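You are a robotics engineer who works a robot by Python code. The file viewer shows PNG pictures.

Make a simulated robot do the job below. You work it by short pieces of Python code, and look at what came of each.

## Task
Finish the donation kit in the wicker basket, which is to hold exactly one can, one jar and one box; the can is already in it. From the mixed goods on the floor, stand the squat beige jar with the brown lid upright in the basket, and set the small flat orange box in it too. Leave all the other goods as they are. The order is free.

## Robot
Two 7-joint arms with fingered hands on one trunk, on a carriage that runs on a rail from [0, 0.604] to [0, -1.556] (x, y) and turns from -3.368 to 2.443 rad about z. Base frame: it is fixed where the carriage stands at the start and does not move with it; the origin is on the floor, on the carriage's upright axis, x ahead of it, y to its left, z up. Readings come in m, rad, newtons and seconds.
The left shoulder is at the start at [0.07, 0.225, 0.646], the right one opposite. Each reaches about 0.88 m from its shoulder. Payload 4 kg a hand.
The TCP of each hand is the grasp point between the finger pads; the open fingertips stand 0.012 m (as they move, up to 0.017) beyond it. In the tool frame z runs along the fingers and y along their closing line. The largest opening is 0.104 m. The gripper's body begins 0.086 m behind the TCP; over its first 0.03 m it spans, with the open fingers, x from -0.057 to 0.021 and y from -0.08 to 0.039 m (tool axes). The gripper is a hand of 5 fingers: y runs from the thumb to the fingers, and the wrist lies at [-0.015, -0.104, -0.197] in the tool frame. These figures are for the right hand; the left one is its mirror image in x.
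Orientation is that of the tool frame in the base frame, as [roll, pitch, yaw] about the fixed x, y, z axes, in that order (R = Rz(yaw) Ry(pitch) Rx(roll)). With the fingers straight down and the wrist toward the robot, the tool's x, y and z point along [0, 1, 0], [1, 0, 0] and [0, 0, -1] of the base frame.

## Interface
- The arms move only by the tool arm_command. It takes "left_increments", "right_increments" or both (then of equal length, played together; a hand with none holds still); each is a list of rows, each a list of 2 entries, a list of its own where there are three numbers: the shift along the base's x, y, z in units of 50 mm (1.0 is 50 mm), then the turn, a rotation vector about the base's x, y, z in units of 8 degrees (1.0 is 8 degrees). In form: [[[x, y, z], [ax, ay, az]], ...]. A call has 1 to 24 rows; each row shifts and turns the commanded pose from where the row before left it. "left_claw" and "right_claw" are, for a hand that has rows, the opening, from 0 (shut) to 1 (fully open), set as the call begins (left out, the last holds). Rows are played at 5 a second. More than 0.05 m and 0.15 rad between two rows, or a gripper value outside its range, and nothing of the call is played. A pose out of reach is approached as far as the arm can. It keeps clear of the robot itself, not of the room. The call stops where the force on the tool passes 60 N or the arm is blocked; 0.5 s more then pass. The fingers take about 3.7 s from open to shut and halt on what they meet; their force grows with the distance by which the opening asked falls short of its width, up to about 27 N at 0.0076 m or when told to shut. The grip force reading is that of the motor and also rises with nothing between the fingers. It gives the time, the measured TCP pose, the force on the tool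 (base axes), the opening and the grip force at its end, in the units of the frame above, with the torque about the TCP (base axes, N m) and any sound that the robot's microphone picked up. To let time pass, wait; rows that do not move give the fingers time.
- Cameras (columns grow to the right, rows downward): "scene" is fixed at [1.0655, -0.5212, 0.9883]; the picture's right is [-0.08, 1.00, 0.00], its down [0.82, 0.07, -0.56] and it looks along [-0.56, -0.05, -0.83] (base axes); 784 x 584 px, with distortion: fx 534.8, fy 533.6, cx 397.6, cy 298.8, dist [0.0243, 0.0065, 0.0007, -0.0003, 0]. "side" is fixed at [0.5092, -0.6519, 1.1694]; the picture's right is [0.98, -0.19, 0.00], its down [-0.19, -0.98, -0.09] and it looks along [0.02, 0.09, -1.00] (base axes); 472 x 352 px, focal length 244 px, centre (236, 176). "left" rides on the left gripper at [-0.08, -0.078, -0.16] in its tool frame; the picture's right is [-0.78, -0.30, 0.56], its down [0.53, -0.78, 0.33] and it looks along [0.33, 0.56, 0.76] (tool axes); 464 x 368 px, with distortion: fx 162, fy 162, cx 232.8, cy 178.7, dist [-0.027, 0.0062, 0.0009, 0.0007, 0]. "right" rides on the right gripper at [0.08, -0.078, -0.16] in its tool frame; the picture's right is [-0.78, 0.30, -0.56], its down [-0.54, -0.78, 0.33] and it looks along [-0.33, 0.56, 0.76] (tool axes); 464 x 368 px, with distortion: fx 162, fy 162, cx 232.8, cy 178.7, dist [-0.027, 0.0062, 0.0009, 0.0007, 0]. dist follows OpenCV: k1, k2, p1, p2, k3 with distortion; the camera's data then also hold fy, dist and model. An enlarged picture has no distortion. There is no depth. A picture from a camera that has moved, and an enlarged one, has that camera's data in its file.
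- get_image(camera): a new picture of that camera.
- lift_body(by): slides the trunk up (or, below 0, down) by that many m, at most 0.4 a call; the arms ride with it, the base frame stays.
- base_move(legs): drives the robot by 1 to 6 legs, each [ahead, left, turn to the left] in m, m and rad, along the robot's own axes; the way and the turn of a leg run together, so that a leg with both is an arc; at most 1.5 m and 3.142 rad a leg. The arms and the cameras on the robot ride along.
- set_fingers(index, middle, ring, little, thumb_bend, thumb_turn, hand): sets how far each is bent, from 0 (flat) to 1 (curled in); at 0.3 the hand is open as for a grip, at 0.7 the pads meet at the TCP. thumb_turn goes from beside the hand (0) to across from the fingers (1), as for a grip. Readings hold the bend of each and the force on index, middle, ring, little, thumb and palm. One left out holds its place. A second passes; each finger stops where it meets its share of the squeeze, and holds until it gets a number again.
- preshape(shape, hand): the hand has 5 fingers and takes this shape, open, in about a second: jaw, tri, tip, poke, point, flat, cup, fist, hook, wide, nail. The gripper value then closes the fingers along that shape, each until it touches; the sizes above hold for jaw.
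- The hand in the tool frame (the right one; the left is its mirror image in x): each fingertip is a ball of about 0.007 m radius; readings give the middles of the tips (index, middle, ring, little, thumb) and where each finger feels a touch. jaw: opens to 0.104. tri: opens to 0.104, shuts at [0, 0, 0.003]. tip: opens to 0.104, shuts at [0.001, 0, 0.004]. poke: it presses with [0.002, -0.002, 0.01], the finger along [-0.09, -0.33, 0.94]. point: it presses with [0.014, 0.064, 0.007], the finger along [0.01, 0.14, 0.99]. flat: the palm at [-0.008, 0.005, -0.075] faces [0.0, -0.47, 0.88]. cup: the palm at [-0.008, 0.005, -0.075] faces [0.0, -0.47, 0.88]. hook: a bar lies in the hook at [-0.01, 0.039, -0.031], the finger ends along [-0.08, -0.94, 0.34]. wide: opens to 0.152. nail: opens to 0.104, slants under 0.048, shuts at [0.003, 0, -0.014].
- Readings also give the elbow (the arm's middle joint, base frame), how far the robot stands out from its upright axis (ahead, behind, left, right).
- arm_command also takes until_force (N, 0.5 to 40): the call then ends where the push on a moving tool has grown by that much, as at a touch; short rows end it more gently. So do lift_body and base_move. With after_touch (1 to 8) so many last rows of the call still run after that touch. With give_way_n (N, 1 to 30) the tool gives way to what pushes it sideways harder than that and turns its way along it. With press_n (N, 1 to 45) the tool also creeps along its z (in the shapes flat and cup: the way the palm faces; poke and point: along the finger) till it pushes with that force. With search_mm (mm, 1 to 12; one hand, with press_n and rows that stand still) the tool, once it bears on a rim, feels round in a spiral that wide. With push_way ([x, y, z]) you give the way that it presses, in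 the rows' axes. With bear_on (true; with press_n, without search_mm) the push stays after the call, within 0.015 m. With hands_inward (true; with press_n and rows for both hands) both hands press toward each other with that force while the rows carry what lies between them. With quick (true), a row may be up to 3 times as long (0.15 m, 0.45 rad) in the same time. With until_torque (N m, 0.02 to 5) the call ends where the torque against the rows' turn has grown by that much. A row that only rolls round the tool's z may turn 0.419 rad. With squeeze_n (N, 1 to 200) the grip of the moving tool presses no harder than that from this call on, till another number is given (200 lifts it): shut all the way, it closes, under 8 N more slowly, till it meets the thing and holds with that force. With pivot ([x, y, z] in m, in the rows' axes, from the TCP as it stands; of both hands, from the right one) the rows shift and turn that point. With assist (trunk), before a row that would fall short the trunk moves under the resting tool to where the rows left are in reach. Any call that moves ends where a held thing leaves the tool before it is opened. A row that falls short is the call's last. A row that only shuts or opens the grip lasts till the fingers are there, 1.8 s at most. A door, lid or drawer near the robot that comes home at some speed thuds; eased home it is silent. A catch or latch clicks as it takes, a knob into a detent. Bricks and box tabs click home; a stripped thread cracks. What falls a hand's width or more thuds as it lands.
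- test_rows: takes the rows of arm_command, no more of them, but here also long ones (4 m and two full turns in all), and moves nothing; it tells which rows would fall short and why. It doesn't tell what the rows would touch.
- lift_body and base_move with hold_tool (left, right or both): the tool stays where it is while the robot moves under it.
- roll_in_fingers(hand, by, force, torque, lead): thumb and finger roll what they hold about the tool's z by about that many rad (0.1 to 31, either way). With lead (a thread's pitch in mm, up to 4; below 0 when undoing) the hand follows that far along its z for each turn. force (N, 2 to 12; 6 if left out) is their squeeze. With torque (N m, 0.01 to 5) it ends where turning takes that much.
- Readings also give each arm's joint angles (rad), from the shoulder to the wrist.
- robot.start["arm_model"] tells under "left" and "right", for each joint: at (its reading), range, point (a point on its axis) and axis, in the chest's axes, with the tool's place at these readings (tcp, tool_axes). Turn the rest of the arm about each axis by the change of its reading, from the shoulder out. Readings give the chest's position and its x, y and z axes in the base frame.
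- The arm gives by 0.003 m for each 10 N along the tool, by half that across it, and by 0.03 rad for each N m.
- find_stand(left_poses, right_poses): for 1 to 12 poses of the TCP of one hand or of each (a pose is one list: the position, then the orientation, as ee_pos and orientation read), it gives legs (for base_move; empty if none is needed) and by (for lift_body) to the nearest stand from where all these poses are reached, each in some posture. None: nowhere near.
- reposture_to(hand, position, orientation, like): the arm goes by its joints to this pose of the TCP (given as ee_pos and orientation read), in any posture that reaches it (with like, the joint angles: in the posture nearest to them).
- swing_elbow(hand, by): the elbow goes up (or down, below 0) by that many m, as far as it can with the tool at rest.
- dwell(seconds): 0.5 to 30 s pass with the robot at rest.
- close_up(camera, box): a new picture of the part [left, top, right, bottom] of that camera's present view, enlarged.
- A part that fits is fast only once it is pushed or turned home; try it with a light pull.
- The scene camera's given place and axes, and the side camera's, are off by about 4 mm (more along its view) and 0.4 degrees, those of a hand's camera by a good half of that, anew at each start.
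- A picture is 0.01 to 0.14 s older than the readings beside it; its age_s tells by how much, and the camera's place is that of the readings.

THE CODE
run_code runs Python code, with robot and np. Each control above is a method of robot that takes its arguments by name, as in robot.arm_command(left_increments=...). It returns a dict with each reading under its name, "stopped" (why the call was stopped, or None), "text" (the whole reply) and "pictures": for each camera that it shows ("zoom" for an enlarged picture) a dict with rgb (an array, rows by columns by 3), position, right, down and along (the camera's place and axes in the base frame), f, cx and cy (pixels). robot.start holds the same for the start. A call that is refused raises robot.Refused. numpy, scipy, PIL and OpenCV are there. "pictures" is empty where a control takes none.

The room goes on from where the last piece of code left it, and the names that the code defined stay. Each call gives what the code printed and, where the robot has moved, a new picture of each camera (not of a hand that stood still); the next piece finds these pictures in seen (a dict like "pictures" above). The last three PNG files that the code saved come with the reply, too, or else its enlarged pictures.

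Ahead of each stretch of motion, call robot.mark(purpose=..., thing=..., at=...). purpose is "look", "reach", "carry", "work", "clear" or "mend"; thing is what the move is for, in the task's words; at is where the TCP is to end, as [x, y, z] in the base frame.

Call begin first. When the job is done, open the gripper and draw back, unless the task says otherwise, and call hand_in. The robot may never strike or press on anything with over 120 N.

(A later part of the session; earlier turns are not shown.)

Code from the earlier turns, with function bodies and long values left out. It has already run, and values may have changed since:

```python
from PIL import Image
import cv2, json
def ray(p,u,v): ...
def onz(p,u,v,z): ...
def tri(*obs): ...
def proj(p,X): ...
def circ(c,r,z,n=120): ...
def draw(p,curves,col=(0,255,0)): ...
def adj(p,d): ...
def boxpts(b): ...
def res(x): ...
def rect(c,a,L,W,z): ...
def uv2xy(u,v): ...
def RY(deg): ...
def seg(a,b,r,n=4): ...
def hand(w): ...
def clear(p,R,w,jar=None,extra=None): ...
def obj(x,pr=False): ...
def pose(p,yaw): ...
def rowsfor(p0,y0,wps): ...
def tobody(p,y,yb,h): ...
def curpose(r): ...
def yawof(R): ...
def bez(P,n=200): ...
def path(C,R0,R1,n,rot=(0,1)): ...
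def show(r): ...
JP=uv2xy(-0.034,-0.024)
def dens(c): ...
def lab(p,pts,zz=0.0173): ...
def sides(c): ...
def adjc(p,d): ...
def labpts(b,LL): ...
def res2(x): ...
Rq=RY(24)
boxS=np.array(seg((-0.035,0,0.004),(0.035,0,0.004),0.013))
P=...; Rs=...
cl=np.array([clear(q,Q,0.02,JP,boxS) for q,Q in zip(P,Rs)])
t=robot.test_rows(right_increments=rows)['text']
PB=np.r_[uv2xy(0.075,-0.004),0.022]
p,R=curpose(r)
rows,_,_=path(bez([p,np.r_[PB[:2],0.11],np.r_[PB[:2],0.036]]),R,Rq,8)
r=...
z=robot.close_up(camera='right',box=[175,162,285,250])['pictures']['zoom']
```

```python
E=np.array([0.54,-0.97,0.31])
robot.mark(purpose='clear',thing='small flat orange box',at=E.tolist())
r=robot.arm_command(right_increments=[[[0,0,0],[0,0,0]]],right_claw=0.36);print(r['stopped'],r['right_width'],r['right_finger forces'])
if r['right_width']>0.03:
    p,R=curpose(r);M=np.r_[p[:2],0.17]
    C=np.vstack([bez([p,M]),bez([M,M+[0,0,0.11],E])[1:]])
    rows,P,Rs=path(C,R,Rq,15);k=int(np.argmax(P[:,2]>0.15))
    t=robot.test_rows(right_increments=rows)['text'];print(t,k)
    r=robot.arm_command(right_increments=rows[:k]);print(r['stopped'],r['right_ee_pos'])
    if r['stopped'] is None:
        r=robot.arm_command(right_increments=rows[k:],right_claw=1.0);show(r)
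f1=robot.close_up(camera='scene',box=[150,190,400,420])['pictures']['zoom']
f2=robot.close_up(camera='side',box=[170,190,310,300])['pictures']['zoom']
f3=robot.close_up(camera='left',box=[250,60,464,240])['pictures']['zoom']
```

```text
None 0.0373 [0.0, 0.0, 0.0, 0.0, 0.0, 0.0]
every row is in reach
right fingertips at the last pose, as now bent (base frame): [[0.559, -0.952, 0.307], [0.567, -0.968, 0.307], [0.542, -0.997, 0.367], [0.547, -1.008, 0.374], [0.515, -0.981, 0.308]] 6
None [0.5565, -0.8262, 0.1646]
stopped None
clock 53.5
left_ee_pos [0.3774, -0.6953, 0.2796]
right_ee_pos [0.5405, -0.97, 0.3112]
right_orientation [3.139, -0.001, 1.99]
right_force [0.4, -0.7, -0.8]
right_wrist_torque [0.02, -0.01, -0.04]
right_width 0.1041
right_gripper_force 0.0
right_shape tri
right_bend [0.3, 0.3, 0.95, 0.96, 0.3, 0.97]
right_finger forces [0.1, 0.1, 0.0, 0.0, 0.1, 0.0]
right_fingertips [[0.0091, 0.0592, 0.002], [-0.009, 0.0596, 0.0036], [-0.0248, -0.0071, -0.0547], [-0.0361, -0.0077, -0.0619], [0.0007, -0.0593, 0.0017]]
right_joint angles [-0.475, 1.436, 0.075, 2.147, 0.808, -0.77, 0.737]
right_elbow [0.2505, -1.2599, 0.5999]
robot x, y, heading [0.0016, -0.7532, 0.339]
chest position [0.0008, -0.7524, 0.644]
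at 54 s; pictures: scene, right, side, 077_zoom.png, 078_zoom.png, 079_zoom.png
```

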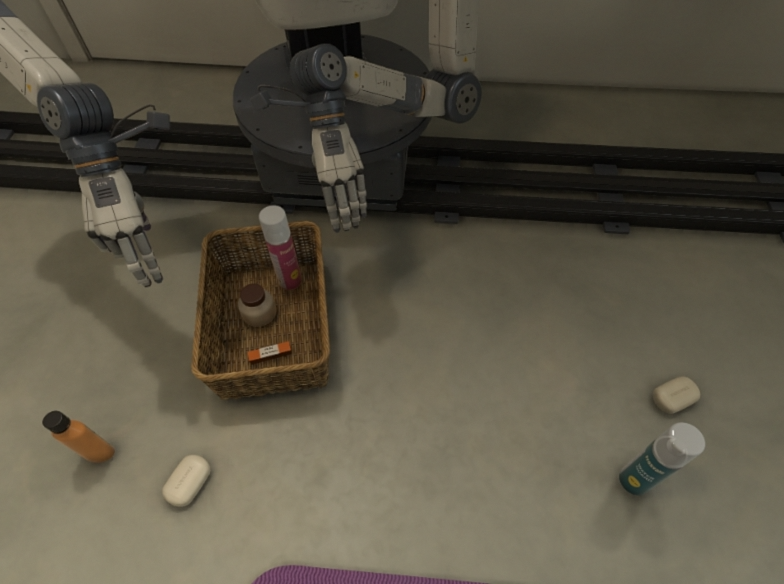

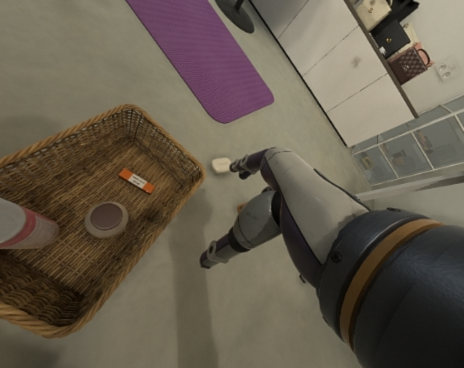

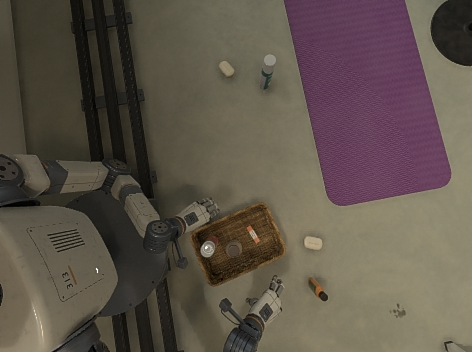

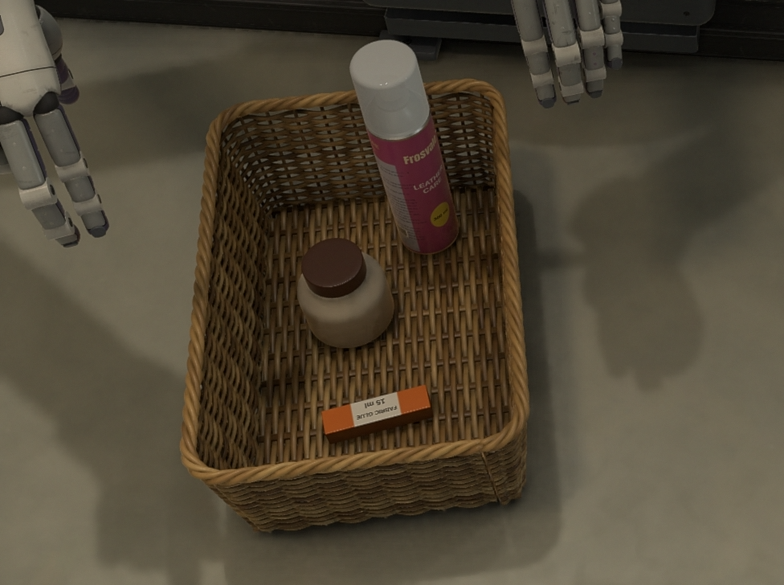

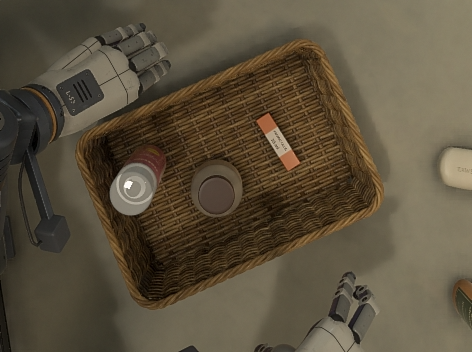

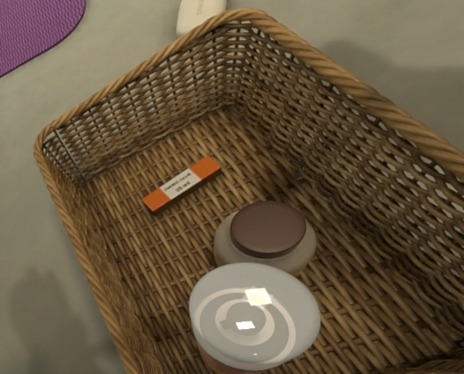

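Request:
hand_in()

```text
Handed in.
```

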